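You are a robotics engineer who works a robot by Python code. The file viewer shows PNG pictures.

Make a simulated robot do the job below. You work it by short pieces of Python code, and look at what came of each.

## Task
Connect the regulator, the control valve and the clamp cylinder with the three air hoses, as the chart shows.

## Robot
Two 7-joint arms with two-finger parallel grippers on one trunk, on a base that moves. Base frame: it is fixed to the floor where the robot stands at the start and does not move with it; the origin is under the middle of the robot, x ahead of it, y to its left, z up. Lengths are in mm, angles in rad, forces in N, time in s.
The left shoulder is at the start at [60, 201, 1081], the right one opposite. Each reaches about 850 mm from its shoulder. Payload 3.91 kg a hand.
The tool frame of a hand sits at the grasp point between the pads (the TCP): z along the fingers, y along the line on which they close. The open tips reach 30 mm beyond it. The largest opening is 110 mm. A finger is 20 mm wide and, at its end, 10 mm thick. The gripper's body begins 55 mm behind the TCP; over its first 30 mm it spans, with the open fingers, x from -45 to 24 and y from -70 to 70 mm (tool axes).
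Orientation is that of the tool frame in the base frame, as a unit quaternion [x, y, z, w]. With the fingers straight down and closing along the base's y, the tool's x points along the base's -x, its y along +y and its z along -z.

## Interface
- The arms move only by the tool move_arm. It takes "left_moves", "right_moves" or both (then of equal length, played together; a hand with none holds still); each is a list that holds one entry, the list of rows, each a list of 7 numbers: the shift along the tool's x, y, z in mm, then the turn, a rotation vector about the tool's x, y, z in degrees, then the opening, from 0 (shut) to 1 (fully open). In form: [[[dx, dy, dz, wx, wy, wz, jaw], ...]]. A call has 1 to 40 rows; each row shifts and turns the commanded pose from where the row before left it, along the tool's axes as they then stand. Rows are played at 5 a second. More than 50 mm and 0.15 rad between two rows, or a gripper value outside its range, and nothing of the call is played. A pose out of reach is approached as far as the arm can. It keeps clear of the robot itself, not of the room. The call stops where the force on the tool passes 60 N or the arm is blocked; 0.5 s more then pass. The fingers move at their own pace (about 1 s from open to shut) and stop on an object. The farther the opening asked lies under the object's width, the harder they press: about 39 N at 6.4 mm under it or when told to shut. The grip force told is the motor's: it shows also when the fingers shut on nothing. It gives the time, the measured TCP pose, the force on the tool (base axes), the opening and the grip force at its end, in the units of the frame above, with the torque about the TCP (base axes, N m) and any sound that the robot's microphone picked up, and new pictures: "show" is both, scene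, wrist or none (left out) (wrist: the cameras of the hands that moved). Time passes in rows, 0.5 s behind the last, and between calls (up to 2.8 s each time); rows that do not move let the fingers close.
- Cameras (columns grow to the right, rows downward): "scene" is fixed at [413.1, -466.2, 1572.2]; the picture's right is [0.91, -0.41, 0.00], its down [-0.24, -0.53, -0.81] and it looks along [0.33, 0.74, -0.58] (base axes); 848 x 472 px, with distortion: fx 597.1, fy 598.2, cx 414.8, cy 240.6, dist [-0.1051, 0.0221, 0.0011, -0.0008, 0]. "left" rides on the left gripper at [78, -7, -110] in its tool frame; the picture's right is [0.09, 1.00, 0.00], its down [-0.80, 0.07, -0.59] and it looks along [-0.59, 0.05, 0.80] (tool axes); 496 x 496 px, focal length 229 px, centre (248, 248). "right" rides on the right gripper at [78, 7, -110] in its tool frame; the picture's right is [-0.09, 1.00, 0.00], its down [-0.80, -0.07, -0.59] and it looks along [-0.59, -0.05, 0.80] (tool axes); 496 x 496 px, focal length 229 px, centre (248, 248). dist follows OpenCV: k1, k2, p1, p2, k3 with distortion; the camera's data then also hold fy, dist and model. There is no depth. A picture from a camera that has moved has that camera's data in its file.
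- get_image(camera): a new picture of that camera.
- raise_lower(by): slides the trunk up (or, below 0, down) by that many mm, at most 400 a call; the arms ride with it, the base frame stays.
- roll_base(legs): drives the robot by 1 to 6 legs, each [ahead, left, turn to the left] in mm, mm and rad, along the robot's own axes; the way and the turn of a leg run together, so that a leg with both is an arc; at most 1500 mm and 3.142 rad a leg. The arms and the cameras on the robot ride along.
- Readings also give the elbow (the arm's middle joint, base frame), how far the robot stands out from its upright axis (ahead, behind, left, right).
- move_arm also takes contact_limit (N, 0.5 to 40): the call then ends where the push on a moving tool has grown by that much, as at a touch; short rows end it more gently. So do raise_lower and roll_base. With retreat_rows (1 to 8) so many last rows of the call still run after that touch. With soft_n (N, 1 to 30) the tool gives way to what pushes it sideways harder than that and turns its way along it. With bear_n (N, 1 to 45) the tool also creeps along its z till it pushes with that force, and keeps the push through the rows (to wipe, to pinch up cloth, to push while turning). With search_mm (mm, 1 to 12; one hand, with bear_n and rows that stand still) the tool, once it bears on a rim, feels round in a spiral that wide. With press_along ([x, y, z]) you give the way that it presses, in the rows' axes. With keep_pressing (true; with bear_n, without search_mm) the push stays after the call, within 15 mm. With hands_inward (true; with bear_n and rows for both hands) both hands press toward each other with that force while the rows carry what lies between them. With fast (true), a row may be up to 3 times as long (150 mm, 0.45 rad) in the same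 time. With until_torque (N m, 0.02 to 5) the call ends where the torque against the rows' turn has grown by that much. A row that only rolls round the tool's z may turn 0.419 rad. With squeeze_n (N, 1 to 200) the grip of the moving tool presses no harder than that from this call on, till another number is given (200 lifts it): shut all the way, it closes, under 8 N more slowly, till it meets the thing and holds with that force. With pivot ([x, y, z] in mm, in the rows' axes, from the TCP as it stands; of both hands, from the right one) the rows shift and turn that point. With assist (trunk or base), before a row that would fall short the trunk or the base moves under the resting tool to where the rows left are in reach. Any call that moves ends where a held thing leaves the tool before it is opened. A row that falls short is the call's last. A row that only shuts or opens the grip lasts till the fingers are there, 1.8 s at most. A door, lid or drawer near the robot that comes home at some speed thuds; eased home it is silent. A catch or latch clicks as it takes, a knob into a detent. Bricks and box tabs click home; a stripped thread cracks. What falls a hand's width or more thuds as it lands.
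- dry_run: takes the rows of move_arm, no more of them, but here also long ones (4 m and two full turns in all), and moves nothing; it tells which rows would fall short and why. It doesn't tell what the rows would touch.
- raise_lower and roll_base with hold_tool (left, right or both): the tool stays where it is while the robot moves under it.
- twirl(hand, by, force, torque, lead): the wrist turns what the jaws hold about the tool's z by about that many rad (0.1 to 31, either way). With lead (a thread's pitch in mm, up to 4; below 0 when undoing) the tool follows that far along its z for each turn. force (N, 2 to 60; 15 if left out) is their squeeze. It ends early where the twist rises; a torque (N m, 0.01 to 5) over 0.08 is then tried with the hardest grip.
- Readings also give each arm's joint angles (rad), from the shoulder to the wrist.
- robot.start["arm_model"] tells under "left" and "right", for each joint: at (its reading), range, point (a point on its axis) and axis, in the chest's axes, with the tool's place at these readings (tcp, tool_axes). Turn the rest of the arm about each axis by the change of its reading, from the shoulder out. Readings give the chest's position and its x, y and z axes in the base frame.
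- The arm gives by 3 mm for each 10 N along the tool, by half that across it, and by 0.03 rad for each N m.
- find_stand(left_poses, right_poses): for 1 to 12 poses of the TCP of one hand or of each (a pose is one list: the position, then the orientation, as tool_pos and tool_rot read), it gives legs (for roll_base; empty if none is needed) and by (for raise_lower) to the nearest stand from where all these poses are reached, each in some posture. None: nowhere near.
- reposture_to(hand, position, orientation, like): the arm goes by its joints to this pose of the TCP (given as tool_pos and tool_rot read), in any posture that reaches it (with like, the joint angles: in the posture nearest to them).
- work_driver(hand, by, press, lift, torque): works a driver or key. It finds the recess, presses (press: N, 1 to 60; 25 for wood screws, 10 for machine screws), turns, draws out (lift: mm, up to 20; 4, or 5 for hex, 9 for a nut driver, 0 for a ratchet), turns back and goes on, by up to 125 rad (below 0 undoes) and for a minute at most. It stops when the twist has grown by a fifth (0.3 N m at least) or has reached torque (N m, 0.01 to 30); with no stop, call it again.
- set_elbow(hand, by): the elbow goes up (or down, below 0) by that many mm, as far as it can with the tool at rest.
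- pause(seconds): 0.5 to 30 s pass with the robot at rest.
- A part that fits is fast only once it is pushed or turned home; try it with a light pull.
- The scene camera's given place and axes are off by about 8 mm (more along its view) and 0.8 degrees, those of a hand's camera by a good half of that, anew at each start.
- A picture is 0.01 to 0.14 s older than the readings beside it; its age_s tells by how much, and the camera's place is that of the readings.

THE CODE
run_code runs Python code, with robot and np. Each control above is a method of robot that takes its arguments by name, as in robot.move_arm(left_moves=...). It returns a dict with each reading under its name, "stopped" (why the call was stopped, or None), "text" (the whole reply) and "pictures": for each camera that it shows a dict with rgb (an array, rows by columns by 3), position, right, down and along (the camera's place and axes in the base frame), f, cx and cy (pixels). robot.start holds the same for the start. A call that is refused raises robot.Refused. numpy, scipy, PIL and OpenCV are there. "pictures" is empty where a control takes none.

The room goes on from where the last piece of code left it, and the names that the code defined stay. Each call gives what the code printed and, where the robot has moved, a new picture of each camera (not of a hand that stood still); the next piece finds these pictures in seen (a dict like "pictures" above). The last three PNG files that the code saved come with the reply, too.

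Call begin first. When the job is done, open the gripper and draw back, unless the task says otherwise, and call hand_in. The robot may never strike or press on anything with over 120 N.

Request:
begin()

```text
The code runs in /workdir/runs/start0.
time: 0.0
left_tool_pos: [284.5, 343.9, 1195.6]
left_tool_rot: [0.0, 1.0, -0.001, -0.001]
left_contact_force: [-0.6, 0.1, 0.1]
left_torque: [0.05, -0.01, 0.02]
left_finger_gap: 109.9
left_gripper_force: 0.1
left_joint angles: [0.688, -0.295, 0.417, 1.759, -0.218, 1.553, -0.288]
left_elbow: [-14.9, 254.7, 1404.4]
right_tool_pos: [376.8, -16.0, 1115.8]
right_tool_rot: [0.0, 1.0, 0.001, -0.001]
right_contact_force: [-0.3, -0.2, 0.3]
right_torque: [0.03, 0.0, 0.02]
right_finger_gap: 110.0
right_gripper_force: 0.1
right_joint angles: [-0.562, 0.405, 0.155, 1.665, -0.333, 1.326, 0.836]
right_elbow: [172.0, -242.1, 1396.5]
trunk travel left (down, up): [-525.0, 65.0]
robot x, y, heading: [-0.8, 0.7, 0.005]
stands out: [430.0, 287.0, 413.0, 309.0]
chest position: [1.8, -0.5, 1080.8]
chest axes: [[1.0, 0.0, -0.001], [0.0, 1.0, -0.0005], [0.001, 0.0005, 1.0]]
at 0 s; pictures: scene, right, left
```

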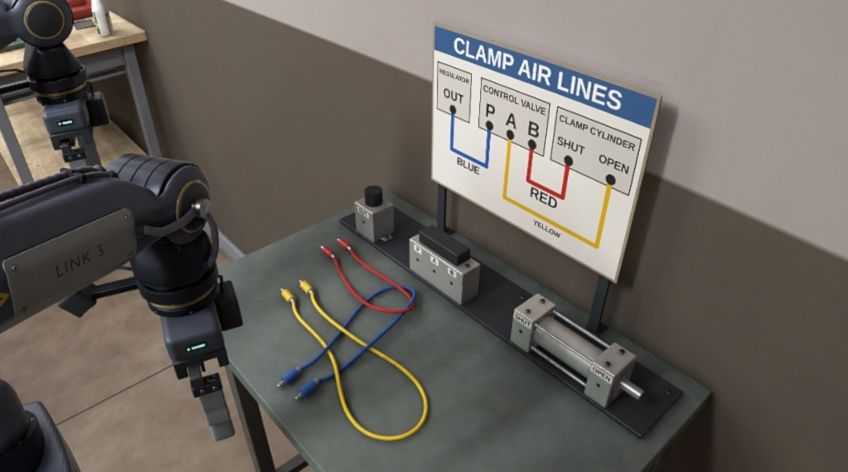

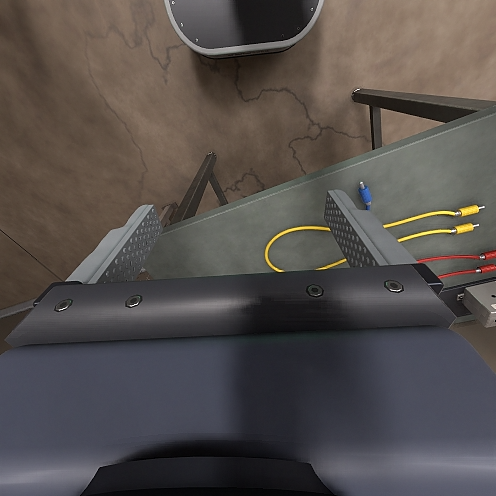

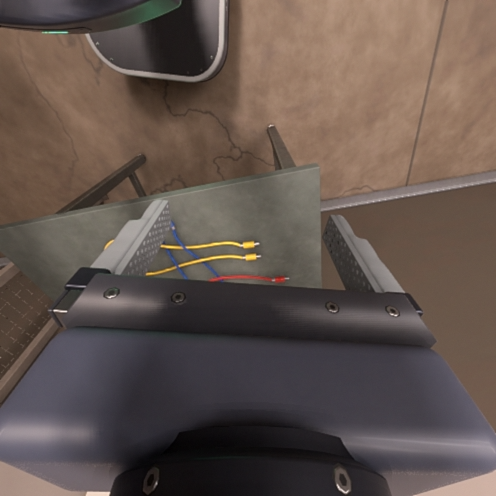

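```python
from PIL import Image
import cv2
print(robot.start.keys())
print(robot.start['arm_model'])
P=robot.start['pictures']
for k,v in P.items():
    print(k,{a:b for a,b in v.items() if a!='rgb'})
im=Image.fromarray(P['scene']['rgb'])
im.crop((250,160,720,472)).resize((1880,1248),Image.LANCZOS).save('a.png')
im.crop((420,10,680,300)).resize((1040,1160),Image.LANCZOS).save('b.png')
```

```text
dict_keys(['stopped', 'text', 'time', 'left_tool_pos', 'left_tool_rot', 'left_contact_force', 'left_torque', 'left_finger_gap', 'left_gripper_force', 'left_joint angles', 'left_elbow', 'right_tool_pos', 'right_tool_rot', 'right_contact_force', 'right_torque', 'right_finger_gap', 'right_gripper_force', 'right_joint angles', 'right_elbow', 'trunk travel left (down, up)', 'robot x, y, heading', 'stands out', 'chest position', 'chest axes', 'pictures', 'arm_model'])
{'left': {'at': [0.68836, -0.29409, 0.41713, 1.75947, -0.21799, 1.55317, -0.2885], 'range': [[-2.25147, 2.25147], [-1.46608, 2.05949], [-2.56563, 2.56563], [0.03491, 2.6529], [-2.86234, 2.86234], [-2.00713, 2.00713], [-3.00197, 3.00197]], 'point': [[59.0, 145.7, -150.8], [58.9, 200.8, 0.4], [36.1, 216.5, 97.9], [-17.1, 253.1, 325.6], [78.6, 281.5, 323.9], [282.0, 341.8, 320.4], [282.0, 341.9, 250.4]], 'axis': [[-0.001, 0.3424, 0.9396], [-0.6351, 0.7256, -0.2651], [0.2249, -0.1546, -0.9621], [-0.2812, 0.935, -0.216], [-0.9586, -0.2844, 0.0165], [-0.2845, 0.9587, 0.0003], [-0.001, -0.0006, 1.0]], 'slides': [False, False, False, False, False, False, False], 'tcp': [282.2, 341.9, 115.4], 'tool_axes': [[-1.0, 0.0001, -0.001], [0.0001, 1.0, 0.0006], [0.001, 0.0006, -1.0]]}, 'right': {'at': [-0.56252, 0.40509, 0.15586, 1.66574, -0.33353, 1.32575, 0.83566], 'range': [[-2.25147, 2.25147], [-1.46608, 2.05949], [-2.56563, 2.56563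], [0.03491, 2.6529], [-2.86234, 2.86234], [-2.00713, 2.00713], [-3.00197, 3.00197]], 'point': [[59.0, -146.7, -151.0], [58.9, -202.0, 0.2], [92.6, -214.0, 95.1], [171.2, -242.0, 316.4], [236.2, -170.1, 292.3], [374.3, -17.4, 241.1], [374.4, -17.3, 171.1]], 'axis': [[0.001, 0.3434, -0.9392], [-0.5336, 0.7945, 0.29], [0.3324, -0.1182, 0.9357], [-0.6478, 0.6924, 0.3176], [0.6509, 0.7198, -0.2415], [-0.7417, 0.6707, 0.0], [0.0007, 0.0008, -1.0]], 'slides': [False, False, False, False, False, False, False], 'tcp': [374.4, -17.2, 36.1], 'tool_axes': [[-1.0, 0.0, -0.0007], [0.0, 1.0, 0.0008], [0.0007, 0.0008, -1.0]]}}
scene {'position': array([ 413.1, -466.2, 1572.2]), 'right': array([ 0.913 , -0.4079,  0.    ]), 'down': array([-0.2378, -0.5324, -0.8124]), 'along': array([ 0.3313,  0.7418, -0.5831]), 'f': 597.1, 'cx': 414.8, 'cy': 240.6, 'fy': 598.2, 'dist': array([-0.1051,  0.0221,  0.0011, -0.0008,  0.    ]), 'model': 'radial', 'age_s': 0.103}
right {'position': array([ 299.7,   -8.6, 1225.6]), 'right': array([ 8.740e-02,  9.962e-01, -7.000e-04]), 'down': array([ 0.8015, -0.07  ,  0.5939]), 'along': array([ 0.5916, -0.0525, -0.8045]), 'f': 229.3, 'cx': 248.0, 'cy': 248.0, 'age_s': 0.11}
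left {'position': array([ 206.1,  336.7, 1304.5]), 'right': array([-0.0866,  0.9962,  0.0018]), 'down': array([0.8028, 0.0687, 0.5922]), 'along': array([ 0.5899,  0.0528, -0.8058]), 'f': 229.3, 'cx': 248.0, 'cy': 248.0, 'age_s': 0.101}
at 0 s; pictures: a.png, b.png
```

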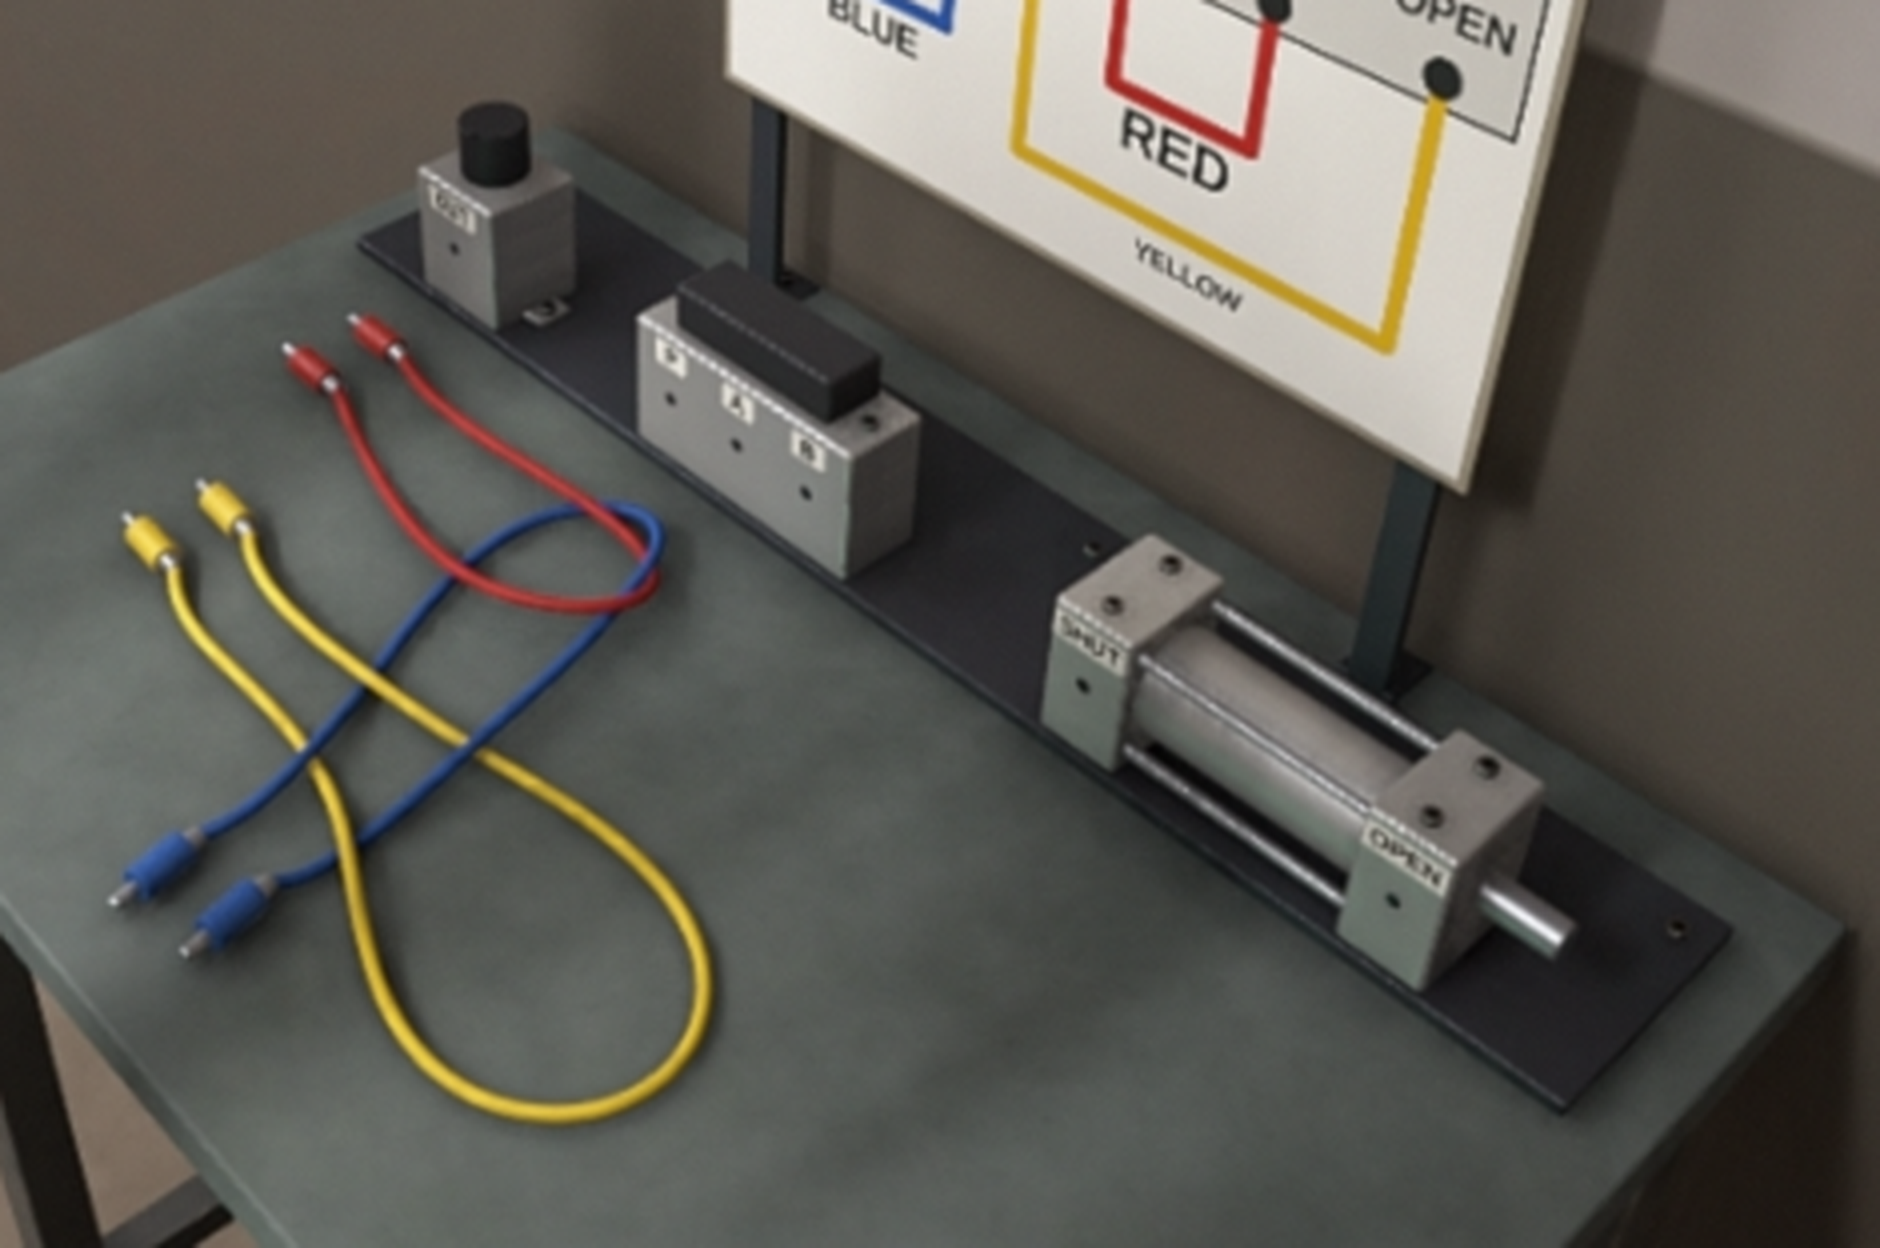

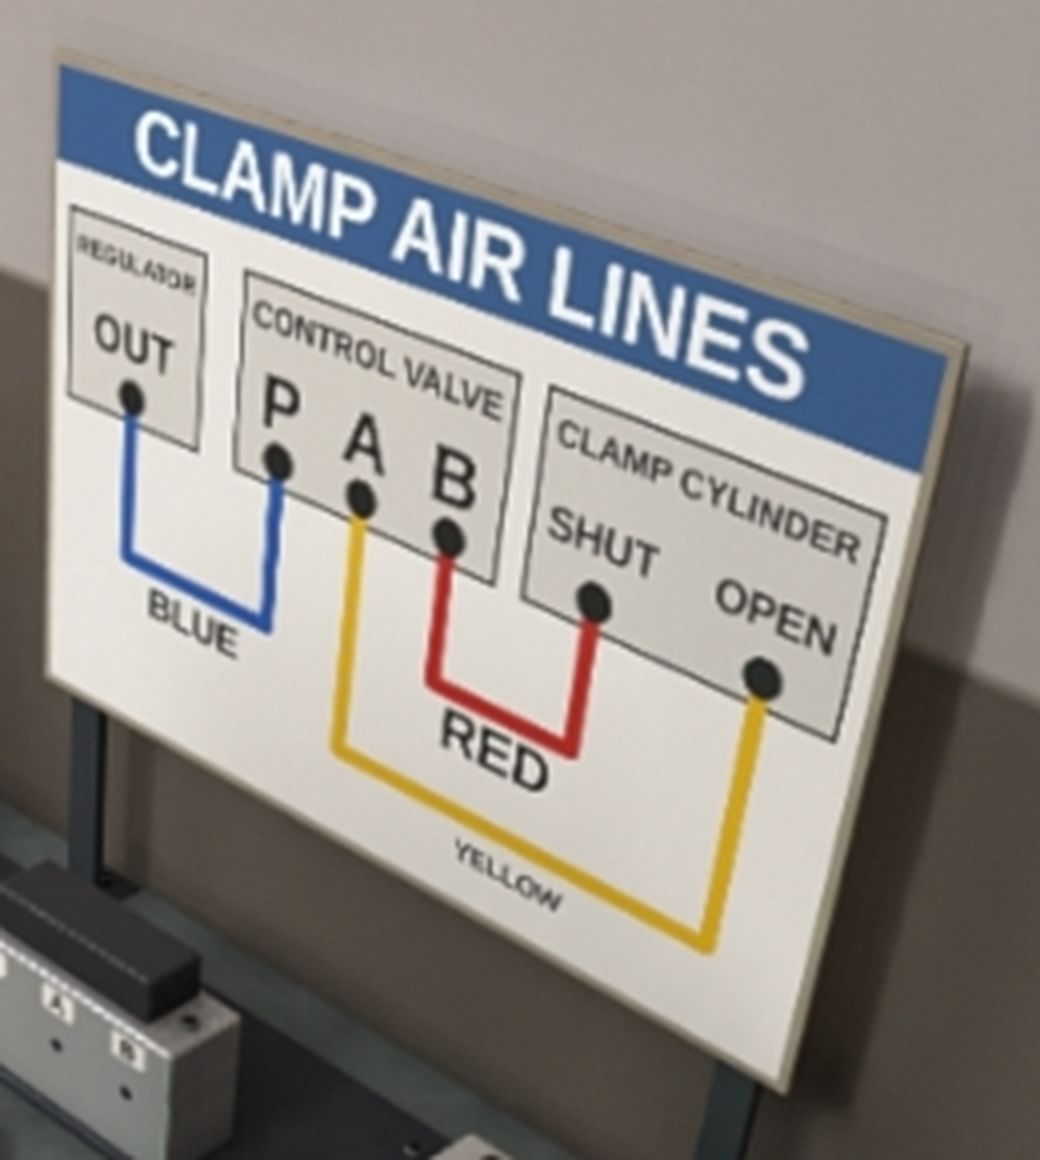

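```python
from scipy.spatial.transform import Rotation as Rot
np.set_printoptions(precision=1,suppress=True,linewidth=150)
def ray(c,u,v):
    if 'dist' in c and c.get('dist') is not None:
        K=np.array([[c['f'],0,c['cx']],[0,c.get('fy',c['f']),c['cy']],[0,0,1]])
        x,y=cv2.undistortPoints(np.array([[[u,v]]],float),K,np.array(c['dist'],float))[0,0]
    else:
        x=(u-c['cx'])/c['f'];y=(v-c['cy'])/c['f']
    d=x*np.array(c['right'])+y*np.array(c['down'])+np.array(c['along'])
    return np.array(c['position'],float),d/np.linalg.norm(d)
def proj(c,p):
    p=np.atleast_2d(np.array(p,float))-c['position']
    z=p@c['along'];x=p@c['right']/z;y=p@c['down']/z
    if 'dist' in c and c.get('dist') is not None:
        k1,k2,p1,p2,k3=c['dist'];r2=x*x+y*y;s=1+k1*r2+k2*r2*r2+k3*r2**3
        x,y=x*s+2*p1*x*y+p2*(r2+2*x*x),y*s+p1*(r2+2*y*y)+2*p2*x*y
    o=np.stack([c['f']*x+c['cx'],c.get('fy',c['f'])*y+c['cy']],1)
    return o[0] if len(o)==1 else o
def tri(obs):
    A=np.zeros((3,3));b=np.zeros(3);rs=[]
    for c,u,v in obs:
        o,d=ray(c,u,v);M=np.eye(3)-np.outer(d,d);A+=M;b+=M@o;rs.append((o,M))
    p=np.linalg.solve(A,b)
    return p,np.array([np.linalg.norm(M@(p-o)) for o,M in rs])
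def onz(c,u,v,z):
    o,d=ray(c,u,v);return o+d*(z-o[2])/d[2]
S=P['scene'];Rr=P['right'];L=P['left']
s=lambda x,y:(250+x/4-0.5,160+y/4-0.5)
print(tri([(S,*s(150,540)),(Rr,469,210),(L,250,245)]))
print(tri([(S,*s(222,503)),(Rr,464,228),(L,250,257)]))
print(tri([(S,*s(308,366)),(L,278,279)]))
print(tri([(S,*s(160,866)),(Rr,366,195)]))
z=790
for n,(x,y) in dict(plateFL=(358,243),plateFR=(1565,1105),plateBR=(1730,930),tabBL=(560,130),tabBR=(1843,925),tabfront=(0,905),tabfront2=(290,1240),tableft=(0,375)).items():
    print(n,onz(S,*s(x,y),z))
```

```text
(array([528.5, 372.9, 856.8]), array([10.6,  6.6,  4.2]))
(array([563.5, 376.6, 861.8]), array([12.2,  6.4,  6. ]))
(array([631.7, 457.7, 867.5]), array([9.2, 9.2]))
(array([486. , 187.2, 851.8]), array([8.2, 8.2]))
plateFL [727.6 677.1 790. ]
plateFR [968.1 -95.6 790. ]
plateBR [1092.5  -57.   790. ]
tabBL [885.  747.7 790. ]
tabBR [1139.4  -76.7  790. ]
tabfront [429.9 258.7 790. ]
tabfront2 [495.4  55.  790. ]
tableft [506.4 633.8 790. ]
at 0 s; pictures: none, as the robot has not moved
```

```python
z=850
for n,(x,y) in dict(plateFL=(358,247),plateFR=(1565,1112),plateBR=(1730,938),tabBL=(560,130),tabBR=(1843,925),tabfront=(0,905),tabfront2=(290,1240),tableft=(0,375),
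  regbot=(497,328),valvebotL=(640,430),valvebotR=(845,578),shutbotL=(1042,720),shutbotR=(1112,770),openbotL=(1338,930),openbotR=(1422,990),postL=(770,290),postR=(1385,685)).items():
    print(n,onz(S,*s(x,y),z))
print(onz(L,319,166,z),onz(L,0,227,z),onz(Rr,495,108,z),onz(Rr,160,232,z))
print(robot.start['text'])
```

```text
plateFL [702.3 585.7 850. ]
plateFR [ 923.5 -126.4  850. ]
plateBR [1037.5  -91.5  850. ]
tabBL [848.8 654.6 850. ]
tabBR [1083.7 -106.5  850. ]
tabfront [428.6 203.1 850. ]
tabfront2 [489.1  15.1 850. ]
tableft [499.3 549.4 850. ]
regbot [744.5 484.3 850. ]
valvebotL [778.  376.1 850. ]
valvebotR [819.3 239.3 850. ]
shutbotL [853.8 125.1 850. ]
shutbotR [865.2  88.  850. ]
openbotL [899.3 -21.3 850. ]
openbotR [910.8 -59.  850. ]
postL [888.7 457.5 850. ]
postR [1000.8   80.8  850. ]
[329.4 487.2 850. ] [ 527.8 -206.9  850. ] [362.9 333.4 850. ] [ 522.7 -199.6  850. ]
time: 0.0
left_tool_pos: [284.5, 343.9, 1195.6]
left_tool_rot: [0.0, 1.0, -0.001, -0.001]
left_contact_force: [-0.6, 0.1, 0.1]
left_torque: [0.05, -0.01, 0.02]
left_finger_gap: 109.9
left_gripper_force: 0.1
left_joint angles: [0.688, -0.295, 0.417, 1.759, -0.218, 1.553, -0.288]
left_elbow: [-14.9, 254.7, 1404.4]
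right_tool_pos: [376.8, -16.0, 1115.8]
right_tool_rot: [0.0, 1.0, 0.001, -0.001]
right_contact_force: [-0.3, -0.2, 0.3]
right_torque: [0.03, 0.0, 0.02]
right_finger_gap: 110.0
right_gripper_force: 0.1
right_joint angles: [-0.562, 0.405, 0.155, 1.665, -0.333, 1.326, 0.836]
right_elbow: [172.0, -242.1, 1396.5]
trunk travel left (down, up): [-525.0, 65.0]
robot x, y, heading: [-0.8, 0.7, 0.005]
stands out: [430.0, 287.0, 413.0, 309.0]
chest position: [1.8, -0.5, 1080.8]
chest axes: [[1.0, 0.0, -0.001], [0.0, 1.0, -0.0005], [0.001, 0.0005, 1.0]]
at 0 s; pictures: none, as the robot has not moved
```

```python
r=robot.roll_base(legs=[[0,0,0.287],[120,0,0]])
print(r['text'])
last=r
```

```text
time: 2.5
left_tool_pos: [285.7, 444.3, 1195.0]
left_tool_rot: [-0.146, 0.989, -0.001, -0.002]
left_contact_force: [-0.4, -0.4, 0.9]
left_torque: [0.03, 0.01, 0.02]
left_finger_gap: 109.9
left_gripper_force: 0.1
left_joint angles: [0.689, -0.293, 0.417, 1.758, -0.218, 1.555, -0.288]
left_elbow: [25.2, 271.0, 1406.0]
right_tool_pos: [478.5, 128.0, 1115.0]
right_tool_rot: [-0.145, 0.989, -0.001, -0.003]
right_contact_force: [0.0, 0.3, -0.5]
right_torque: [0.0, 0.02, 0.01]
right_finger_gap: 110.0
right_gripper_force: 0.0
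right_joint angles: [-0.562, 0.407, 0.155, 1.665, -0.333, 1.326, 0.836]
right_elbow: [347.6, -144.5, 1395.1]
trunk travel left (down, up): [-525.0, 65.0]
robot x, y, heading: [112.4, 34.9, 0.29]
stands out: [431.0, 287.0, 414.0, 309.0]
chest position: [112.7, 34.2, 1081.5]
chest axes: [[0.9574, 0.2887, -0.0016], [-0.2887, 0.9574, -0.0006], [0.0013, 0.001, 1.0]]
at 3 s; pictures: scene, right, left
```

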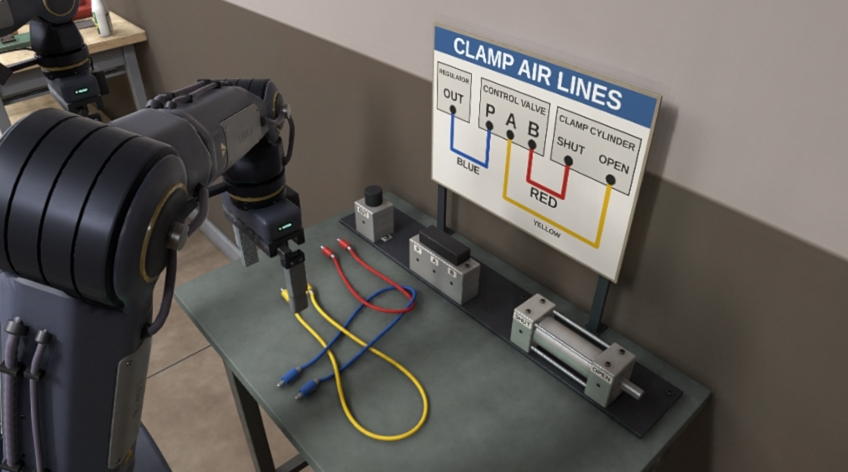

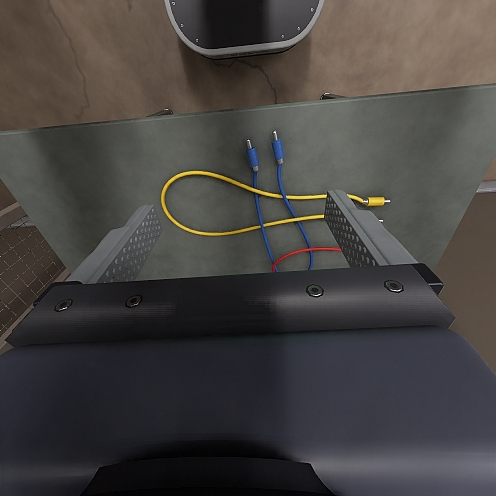

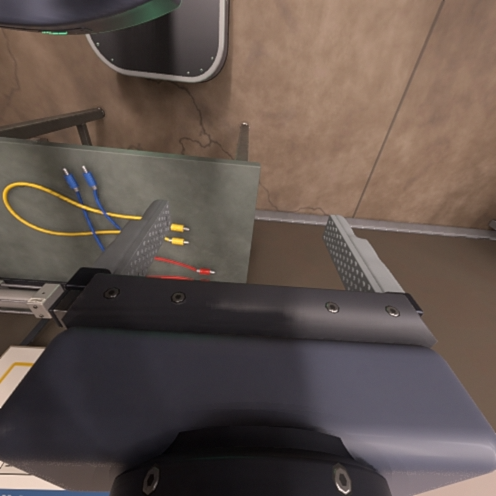

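```python
from scipy.spatial.transform import Slerp
H=0.29
RT=Rot.from_rotvec([0,0,H])
T2B=lambda p:RT.apply(np.array(p,float))
B2T=lambda p:RT.inv().apply(np.array(p,float))
R0=Rot.from_quat([0,1,0,0])
def ori(yaw,tilt,roll=0):
    return RT*Rot.from_euler('z',yaw,degrees=True)*Rot.from_euler('x',roll,degrees=True)*Rot.from_euler('y',-tilt,degrees=True)*R0
def unori(R):
    y,r,t=(RT.inv()*R*R0.inv()).as_euler('ZXY',degrees=True)
    return np.array([y,-t,r])
def pose(h,r=None):
    r=r or last
    return np.array(r[h+'_tool_pos'],float),Rot.from_quat(r[h+'_tool_rot'])
JAW={'left':1.0,'right':1.0}
def mkrows(p,R,wps,step=40,astep=0.13):
    rows=[]
    for (p1,R1,j) in wps:
        n=max(1,int(np.ceil(max(np.linalg.norm(p1-p)/step,(R.inv()*R1).magnitude()/astep))))
        w=(R.inv()*R1).as_rotvec()/n;dp=(p1-p)/n
        for i in range(n):
            rows.append([*R.inv().apply(dp),*np.degrees(w),j])
            R=R*Rot.from_rotvec(w)
        p=p1;R=R1
    return [[float(x) for x in q] for q in rows]
def st(h,r=None):
    r=r or last
    p,R=pose(h,r)
    print(h,'T',B2T(p),'ypr',unori(R),'F',B2T(r[h+'_contact_force']),'gap',r[h+'_finger_gap'],'gf',r[h+'_gripper_force'],'J',np.round(r[h+'_joint angles'],2).tolist(),'stop',r['stopped'],'t',r['time'])
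    known=('time','left_','right_','trunk travel','robot x','stands out','chest')
    for l in r['text'].split('\n'):
        if not l.startswith(known): print('   >>',l)
def go(h,wps,step=40,astep=0.13,hold=0,quiet=False,dry=False,**kw):
    """wps: list of (posT, (yaw,tilt[,roll]) or Rot, jaw or None)"""
    global last
    p,R=pose(h);W=[];j=JAW[h]
    for w in wps:
        if len(w)>2 and w[2] is not None:j=w[2]
        W.append((T2B(w[0]),w[1] if isinstance(w[1],Rot) else ori(*w[1]),j))
    rows=mkrows(p,R,W,step,astep)+[[0,0,0,0,0,0,j]]*hold
    if dry:
        print(robot.dry_run(**{h+'_moves':[rows[:40]]})['text']);return
    for i in range(0,len(rows),40):
        last=robot.move_arm(**{h+'_moves':[rows[i:i+40]]},**kw)
        if last['stopped']:break
    JAW[h]=j
    if not quiet:st(h)
    return last
LOG=[]
def snap(h,name=None,scale=2):
    r=robot.get_image(camera=h)
    c=r['pictures'][h]
    if h!='scene':
        c['hand']=h;c['tp'],c['tR']=pose(h)
    LOG.append(c)
    if name: show(c,name,scale)
    return c
def show(c,name,scale=2,box=None):
    im=Image.fromarray(c['rgb'])
    if box: im=im.crop(box)
    im.resize((im.width*scale,im.height*scale),Image.BICUBIC).save(name)
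st('right');st('left')
go('right',[((640,-20,1100),(0,15))],hold=2)
print(robot.get_image(camera='right').keys())
c=snap('right','a.png')
```

```text
right T [ 495.1  -14.2 1115. ] ypr [ 0.1 -0.4 -0.1] F [ 0.1  0.3 -0.5] gap 110.0 gf 0.0 J [-0.56, 0.41, 0.16, 1.66, -0.33, 1.33, 0.84] stop None t 2.5
left T [ 400.8  344.1 1195. ] ypr [ 0.2 -0.2 -0.1] F [-0.5 -0.3  0.9] gap 109.9 gf 0.1 J [0.69, -0.29, 0.42, 1.76, -0.22, 1.56, -0.29] stop None t 2.5
right T [ 637.5  -19.6 1099.6] ypr [ 0.1 15.1 -0.1] F [-1.3 -0.1  0.1] gap 110.0 gf 0.1 J [-0.5, 0.6, 0.06, 1.42, -0.53, 1.13, 0.73] stop None t 4.7
   >> right joints allow a turn about the tool's z of: [3.316, -4.014]
dict_keys(['stopped', 'text', 'taken', 'pictures'])
at 5 s; pictures: scene, right, a.png
```

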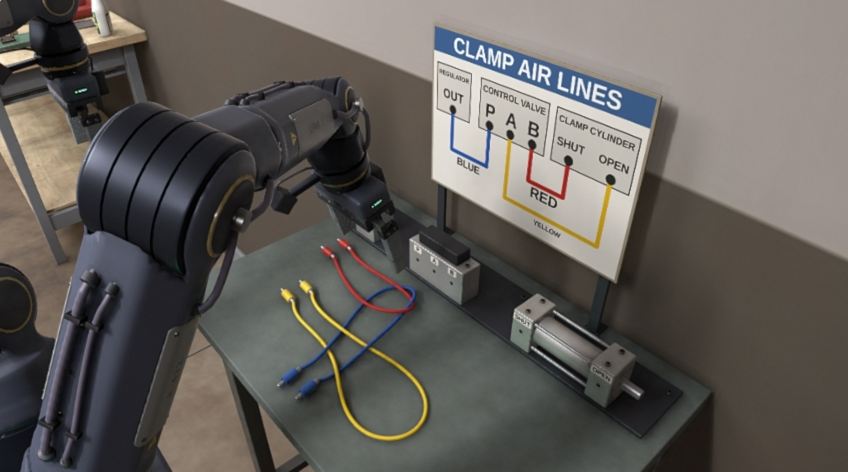

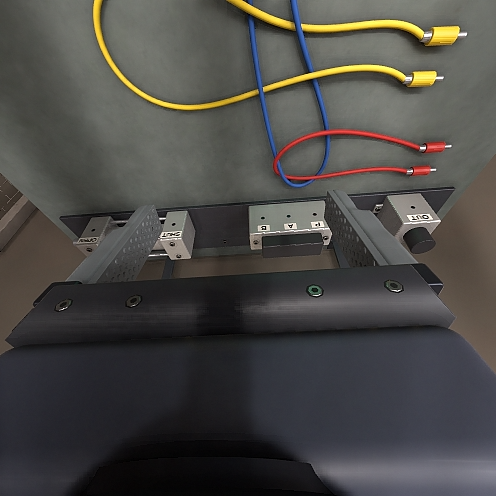

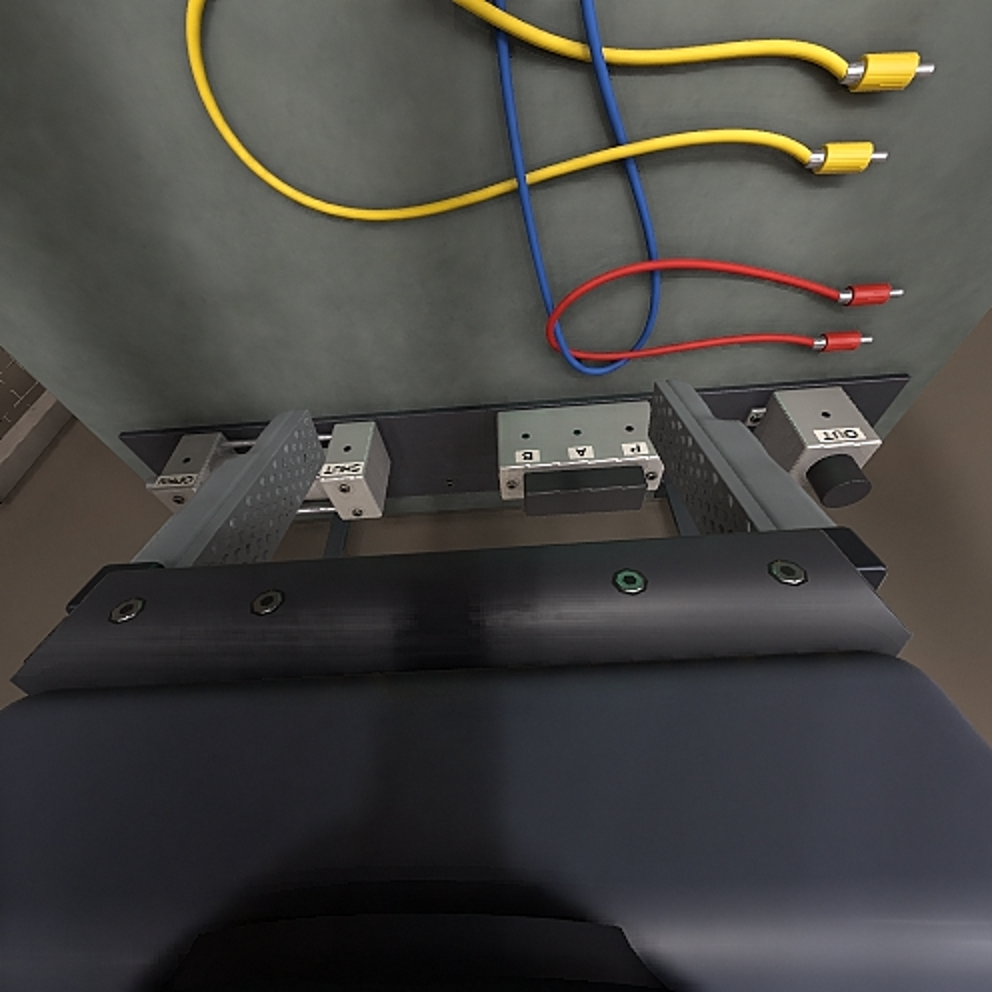

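```python
views=[((750,-300,960),(0,22)),((750,-150,960),(0,22)),((760,-220,980),(25,15)),((750,50,950),(0,25)),((770,0,980),(30,10)),((770,130,980),(-30,15)),((750,250,960),(0,22)),((770,190,1000),(25,10))]
V=[]
for p,o in views:
    go('right',[(p,o)],hold=3)
    V.append(snap('right'))
def sheet(cs,name,cols=4,box=(0,0,496,300),scale=1):
    w,h=(box[2]-box[0])*scale,(box[3]-box[1])*scale
    im=Image.new('RGB',(w*cols,h*((len(cs)+cols-1)//cols)))
    for i,c in enumerate(cs):
        im.paste(Image.fromarray(c['rgb']).crop(box).resize((w,h),Image.BICUBIC),((i%cols)*w,(i//cols)*h))
    im.save(name)
sheet(V[:4],'a.png',2,scale=2);sheet(V[4:],'b.png',2,scale=2)
```

```text
right T [ 751.8 -300.3  961.1] ypr [-0.2 22.   0.1] F [ 0.6 -0.5  0. ] gap 110.0 gf 0.1 J [0.16, 0.73, 0.04, 1.33, -0.47, 0.68, 0.1] stop None t 7.3
   >> right joints allow a turn about the tool's z of: [3.84, -3.491]
right T [ 745.9 -149.3  963.3] ypr [ 0.4 22.  -0. ] F [ 0.4 -0.7  0.6] gap 110.0 gf 0.0 J [-0.17, 0.81, -0.05, 1.39, -0.57, 0.67, 0.48] stop None t 8.8
   >> right joints allow a turn about the tool's z of: [3.491, -3.84]
right T [ 760.4 -221.3  978.3] ypr [24.8 15.2 -0.1] F [ 0.1 -0.4  0.4] gap 110.0 gf 0.0 J [0.12, 0.83, 0.21, 1.16, -0.47, 0.96, -0.24] stop None t 11.0
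   >> right joints allow a turn about the tool's z of: [3.84, -2.967]
right T [752.2  52.9 949.7] ypr [ 0.1 25.2 -0.1] F [ 1.  -0.4  0.4] gap 110.0 gf 0.1 J [-0.54, 1.1, -0.11, 1.12, -0.6, 0.76, 0.83] stop None t 13.8
   >> right joints allow a turn about the tool's z of: [2.967, -4.014]
right T [767.8  -2.2 980. ] ypr [29.9  9.6  0.4] F [ 0.4 -0.1  0.5] gap 110.0 gf 0.1 J [-0.28, 1.13, 0.18, 0.81, -0.49, 1.2, -0.01] stop None t 15.4
   >> right joints allow a turn about the tool's z of: [3.316, -3.142]
right T [769.3 120.1 979. ] ypr [-26.7  14.9   0.2] F [ 0.5  0.5 -0.1] gap 110.0 gf 0.0 J [-0.58, 1.57, -0.06, 0.08, -0.45, 1.55, 1.03] stop None t 17.9
   >> right hand out of reach, approached as far as the arm can: row 9 (row 9: joint 4 at its end (1 is at the shoulder); short by 9.0 mm and 0.052 rad)
   >> right joints allow a turn about the tool's z of: [1.92, -4.014]
right T [765.2 141.1 976.2] ypr [-22.1  16.4   0.3] F [-0.6 -0.6 -0.2] gap 110.0 gf 0.0 J [-0.61, 1.62, -0.07, 0.02, -0.46, 1.54, 0.98] stop None t 18.6
   >> right hand out of reach, approached as far as the arm can: row 1 (row 1: joint 4 at its end (1 is at the shoulder); short by 12.0 mm and 0.035 rad)
   >> right joints allow a turn about the tool's z of: [1.92, -4.014]
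right T [762.8 147.2 980.4] ypr [-15.4  15.8   0.5] F [-0.4  0.4  0. ] gap 110.0 gf 0.0 J [-0.61, 1.58, -0.11, 0.06, -0.38, 1.51, 0.86] stop None t 21.6
   >> right hand out of reach, approached as far as the arm can: row 2 (row 2: joint 4 at its end (1 is at the shoulder); short by 9.0 mm and 0.122 rad)
   >> right joints allow a turn about the tool's z of: [2.094, -3.84]
at 22 s; pictures: scene, right, a.png, b.png
```

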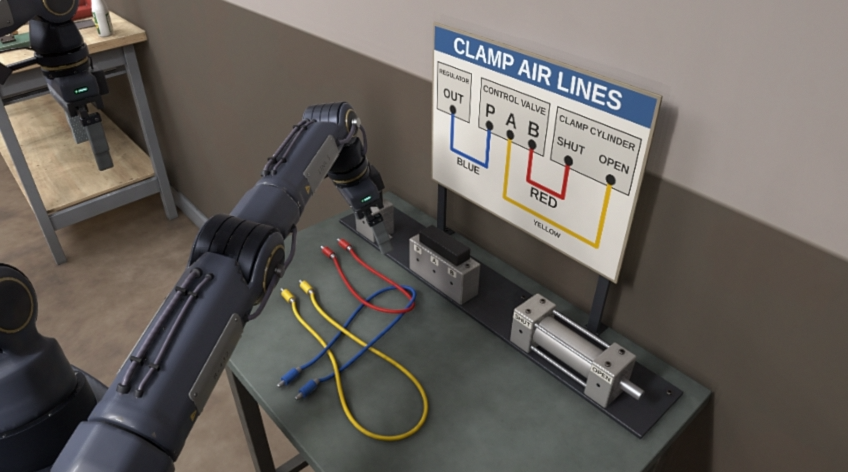

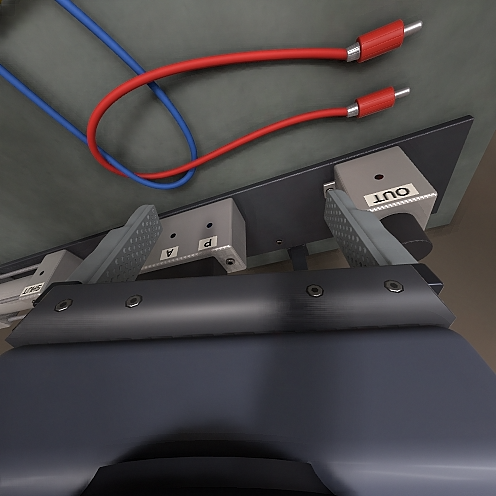

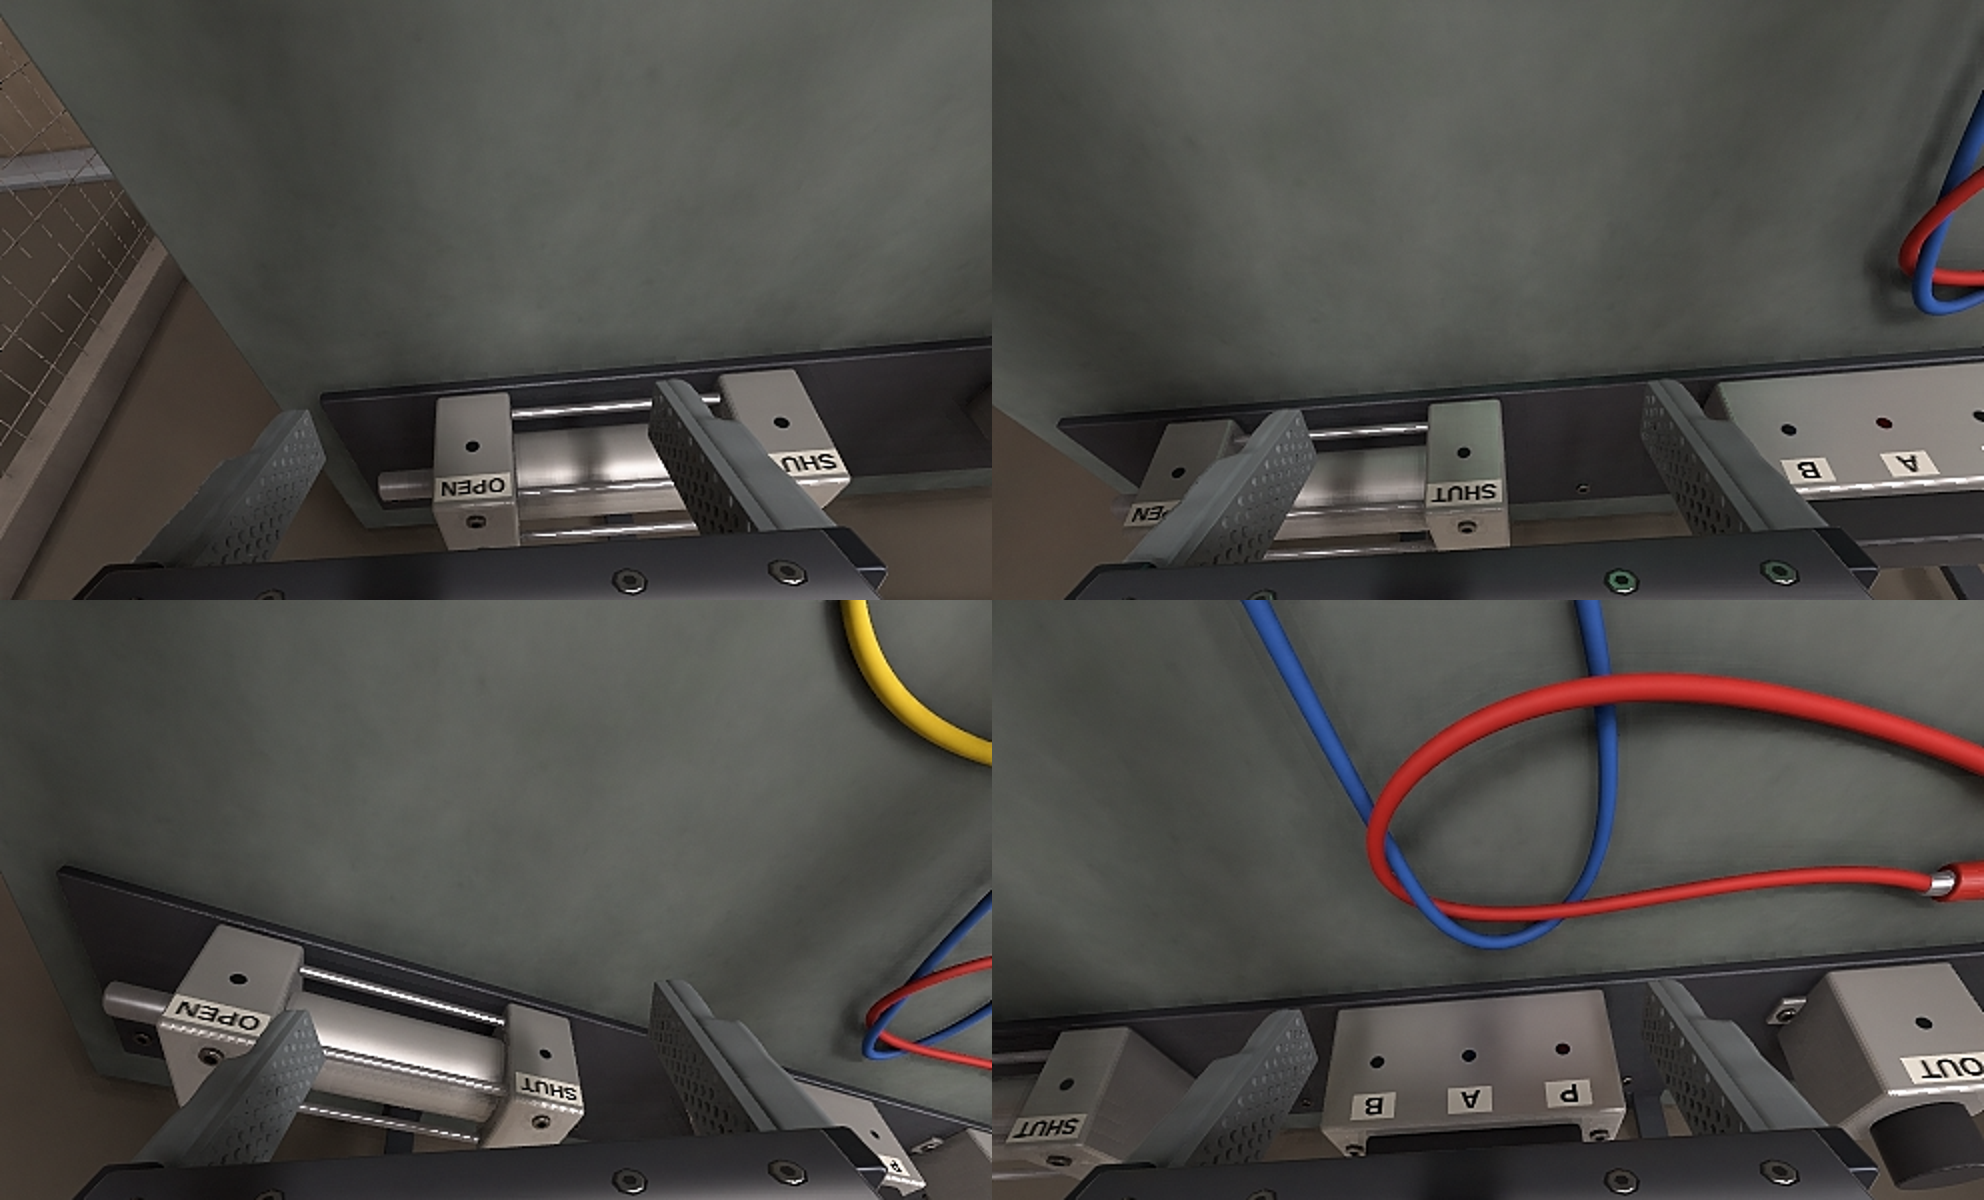

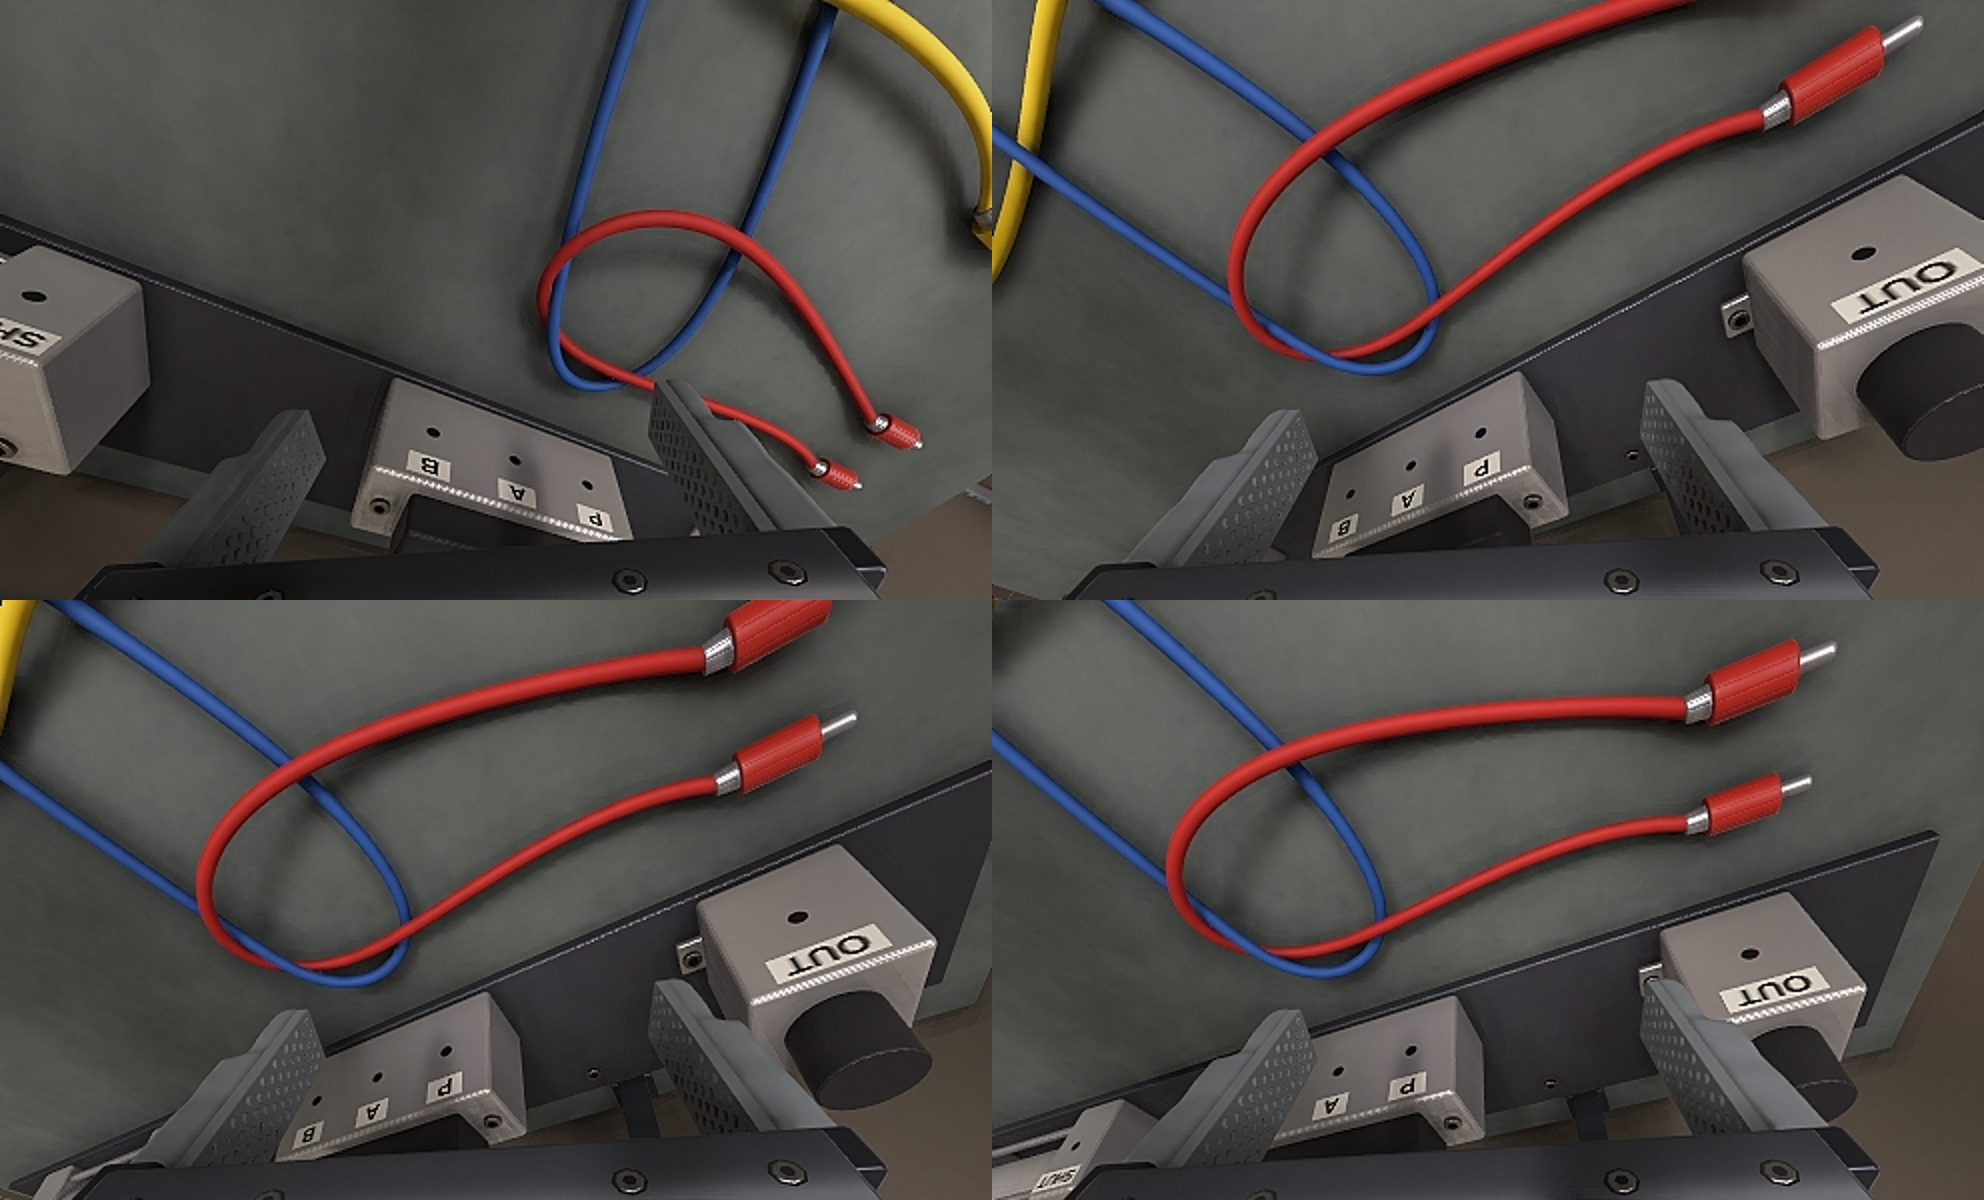

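```python
from scipy.optimize import least_squares
def hole(c,u,v,r=7):
    g=c['rgb'].astype(float).mean(2)
    for it in range(3):
        u0,v0=int(round(u)),int(round(v))
        w=g[v0-r:v0+r+1,u0-r:u0+r+1]
        bg=np.percentile(w,55);mn=w.min()
        m=np.clip((bg-0.25*(bg-mn)-w)/(0.5*(bg-mn)),0,1)
        n,lab=cv2.connectedComponents((m>0).astype(np.uint8))
        yy,xx=np.mgrid[-r:r+1,-r:r+1]
        k=np.argmax(m*np.exp(-(xx**2+yy**2)/18));m=m*(lab==lab.flat[k])
        u,v=u0+(m*xx).sum()/m.sum(),v0+(m*yy).sum()/m.sum()
    return u,v,m.sum()
raw={0:dict(OPEN=(472,446),SHUT=(781,422)),1:dict(OPEN=(1178,472),SHUT=(1463,452),B=(1788,429),A=(1884,423)),
2:dict(OPEN=(238,978),SHUT=(545,1053),B=(875,1134)),3:dict(SHUT=(1066,1084),B=(1377,1061),A=(1469,1055),P=(1563,1049),OUT=(1923,1023)),
4:dict(SHUT=(34,296),B=(433,432),A=(515,460),P=(587,484)),5:dict(B=(1350,494),A=(1410,465),P=(1480,433),OUT=(1863,253)),
6:dict(B=(317,1101),A=(377,1077),P=(446,1051),OUT=(797,917)),7:dict(SHUT=(1047,1145),A=(1338,1071),P=(1411,1050),OUT=(1750,954))}
OBS=[]
for i,d in raw.items():
    for n,(x,y) in d.items():
        u,v,a=hole(V[i],(x%992)/2-.25,(y%600)/2-.25);OBS.append((V[i],n,u,v))
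c0=LOG[0]
for n,(x,y) in dict(OPEN=(186,459),SHUT=(346,447),B=(526,435),A=(577,432),P=(630,428),OUT=(826,414)).items():
    u,v,a=hole(c0,x/2-.25,y/2-.25,5);OBS.append((c0,n,u,v))
names=['OUT','P','A','B','SHUT','OPEN']
for n in names:
    p,e=tri([(c,u,v) for c,m,u,v in OBS if m==n]);print(n,B2T(p),e)
for c in V:
    Rc=np.stack([c['right'],c['down'],c['along']],1)
    print(c['tR'].inv().apply(c['position']-c['tp']),np.round((c['tR'].inv()*Rot.from_matrix(Rc)).as_rotvec(degrees=True),2).tolist(),c['age_s'])
```

```text
OUT [824.8 255.6 887.6] [2.7 2.  0.4 0.4 2.8]
P [823.9  84.2 888.5] [2.2 3.  2.4 0.7 0.5 1.6]
A [822.   38.5 890.4] [2.3 1.6 3.7 2.4 0.9 0.8 2.1]
B [805.8  -0.7 907.7] [15.4 29.7  3.8 12.8 10.  10.6  8.2]
SHUT [ 815.5 -167.4  897.1] [0.2 1.7 4.6 4.6 4.5 9.  1.8]
OPEN [ 818.2 -315.9  894.9] [1.2 1.4 3.5 2.6]
[  77.2    7.7 -111.1] [-27.66, -30.14, 91.4] 0.105
[  76.5    5.9 -107. ] [-27.59, -30.22, 91.53] 0.088
[  75.6    7.3 -110.1] [-27.74, -30.12, 91.43] 0.088
[  76.9    5.6 -110.9] [-27.49, -30.14, 91.46] 0.105
[  76.5    6.6 -108.6] [-27.63, -30.23, 91.43] 0.089
[  78.3    7.  -109.9] [-27.5, -30.17, 91.7] 0.106
[  78.8    7.6 -110.4] [-27.59, -30.21, 91.41] 0.106
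[  77.7    8.  -108.3] [-27.67, -30.17, 91.33] 0.106
at 22 s; pictures: none, as the robot has not moved
```

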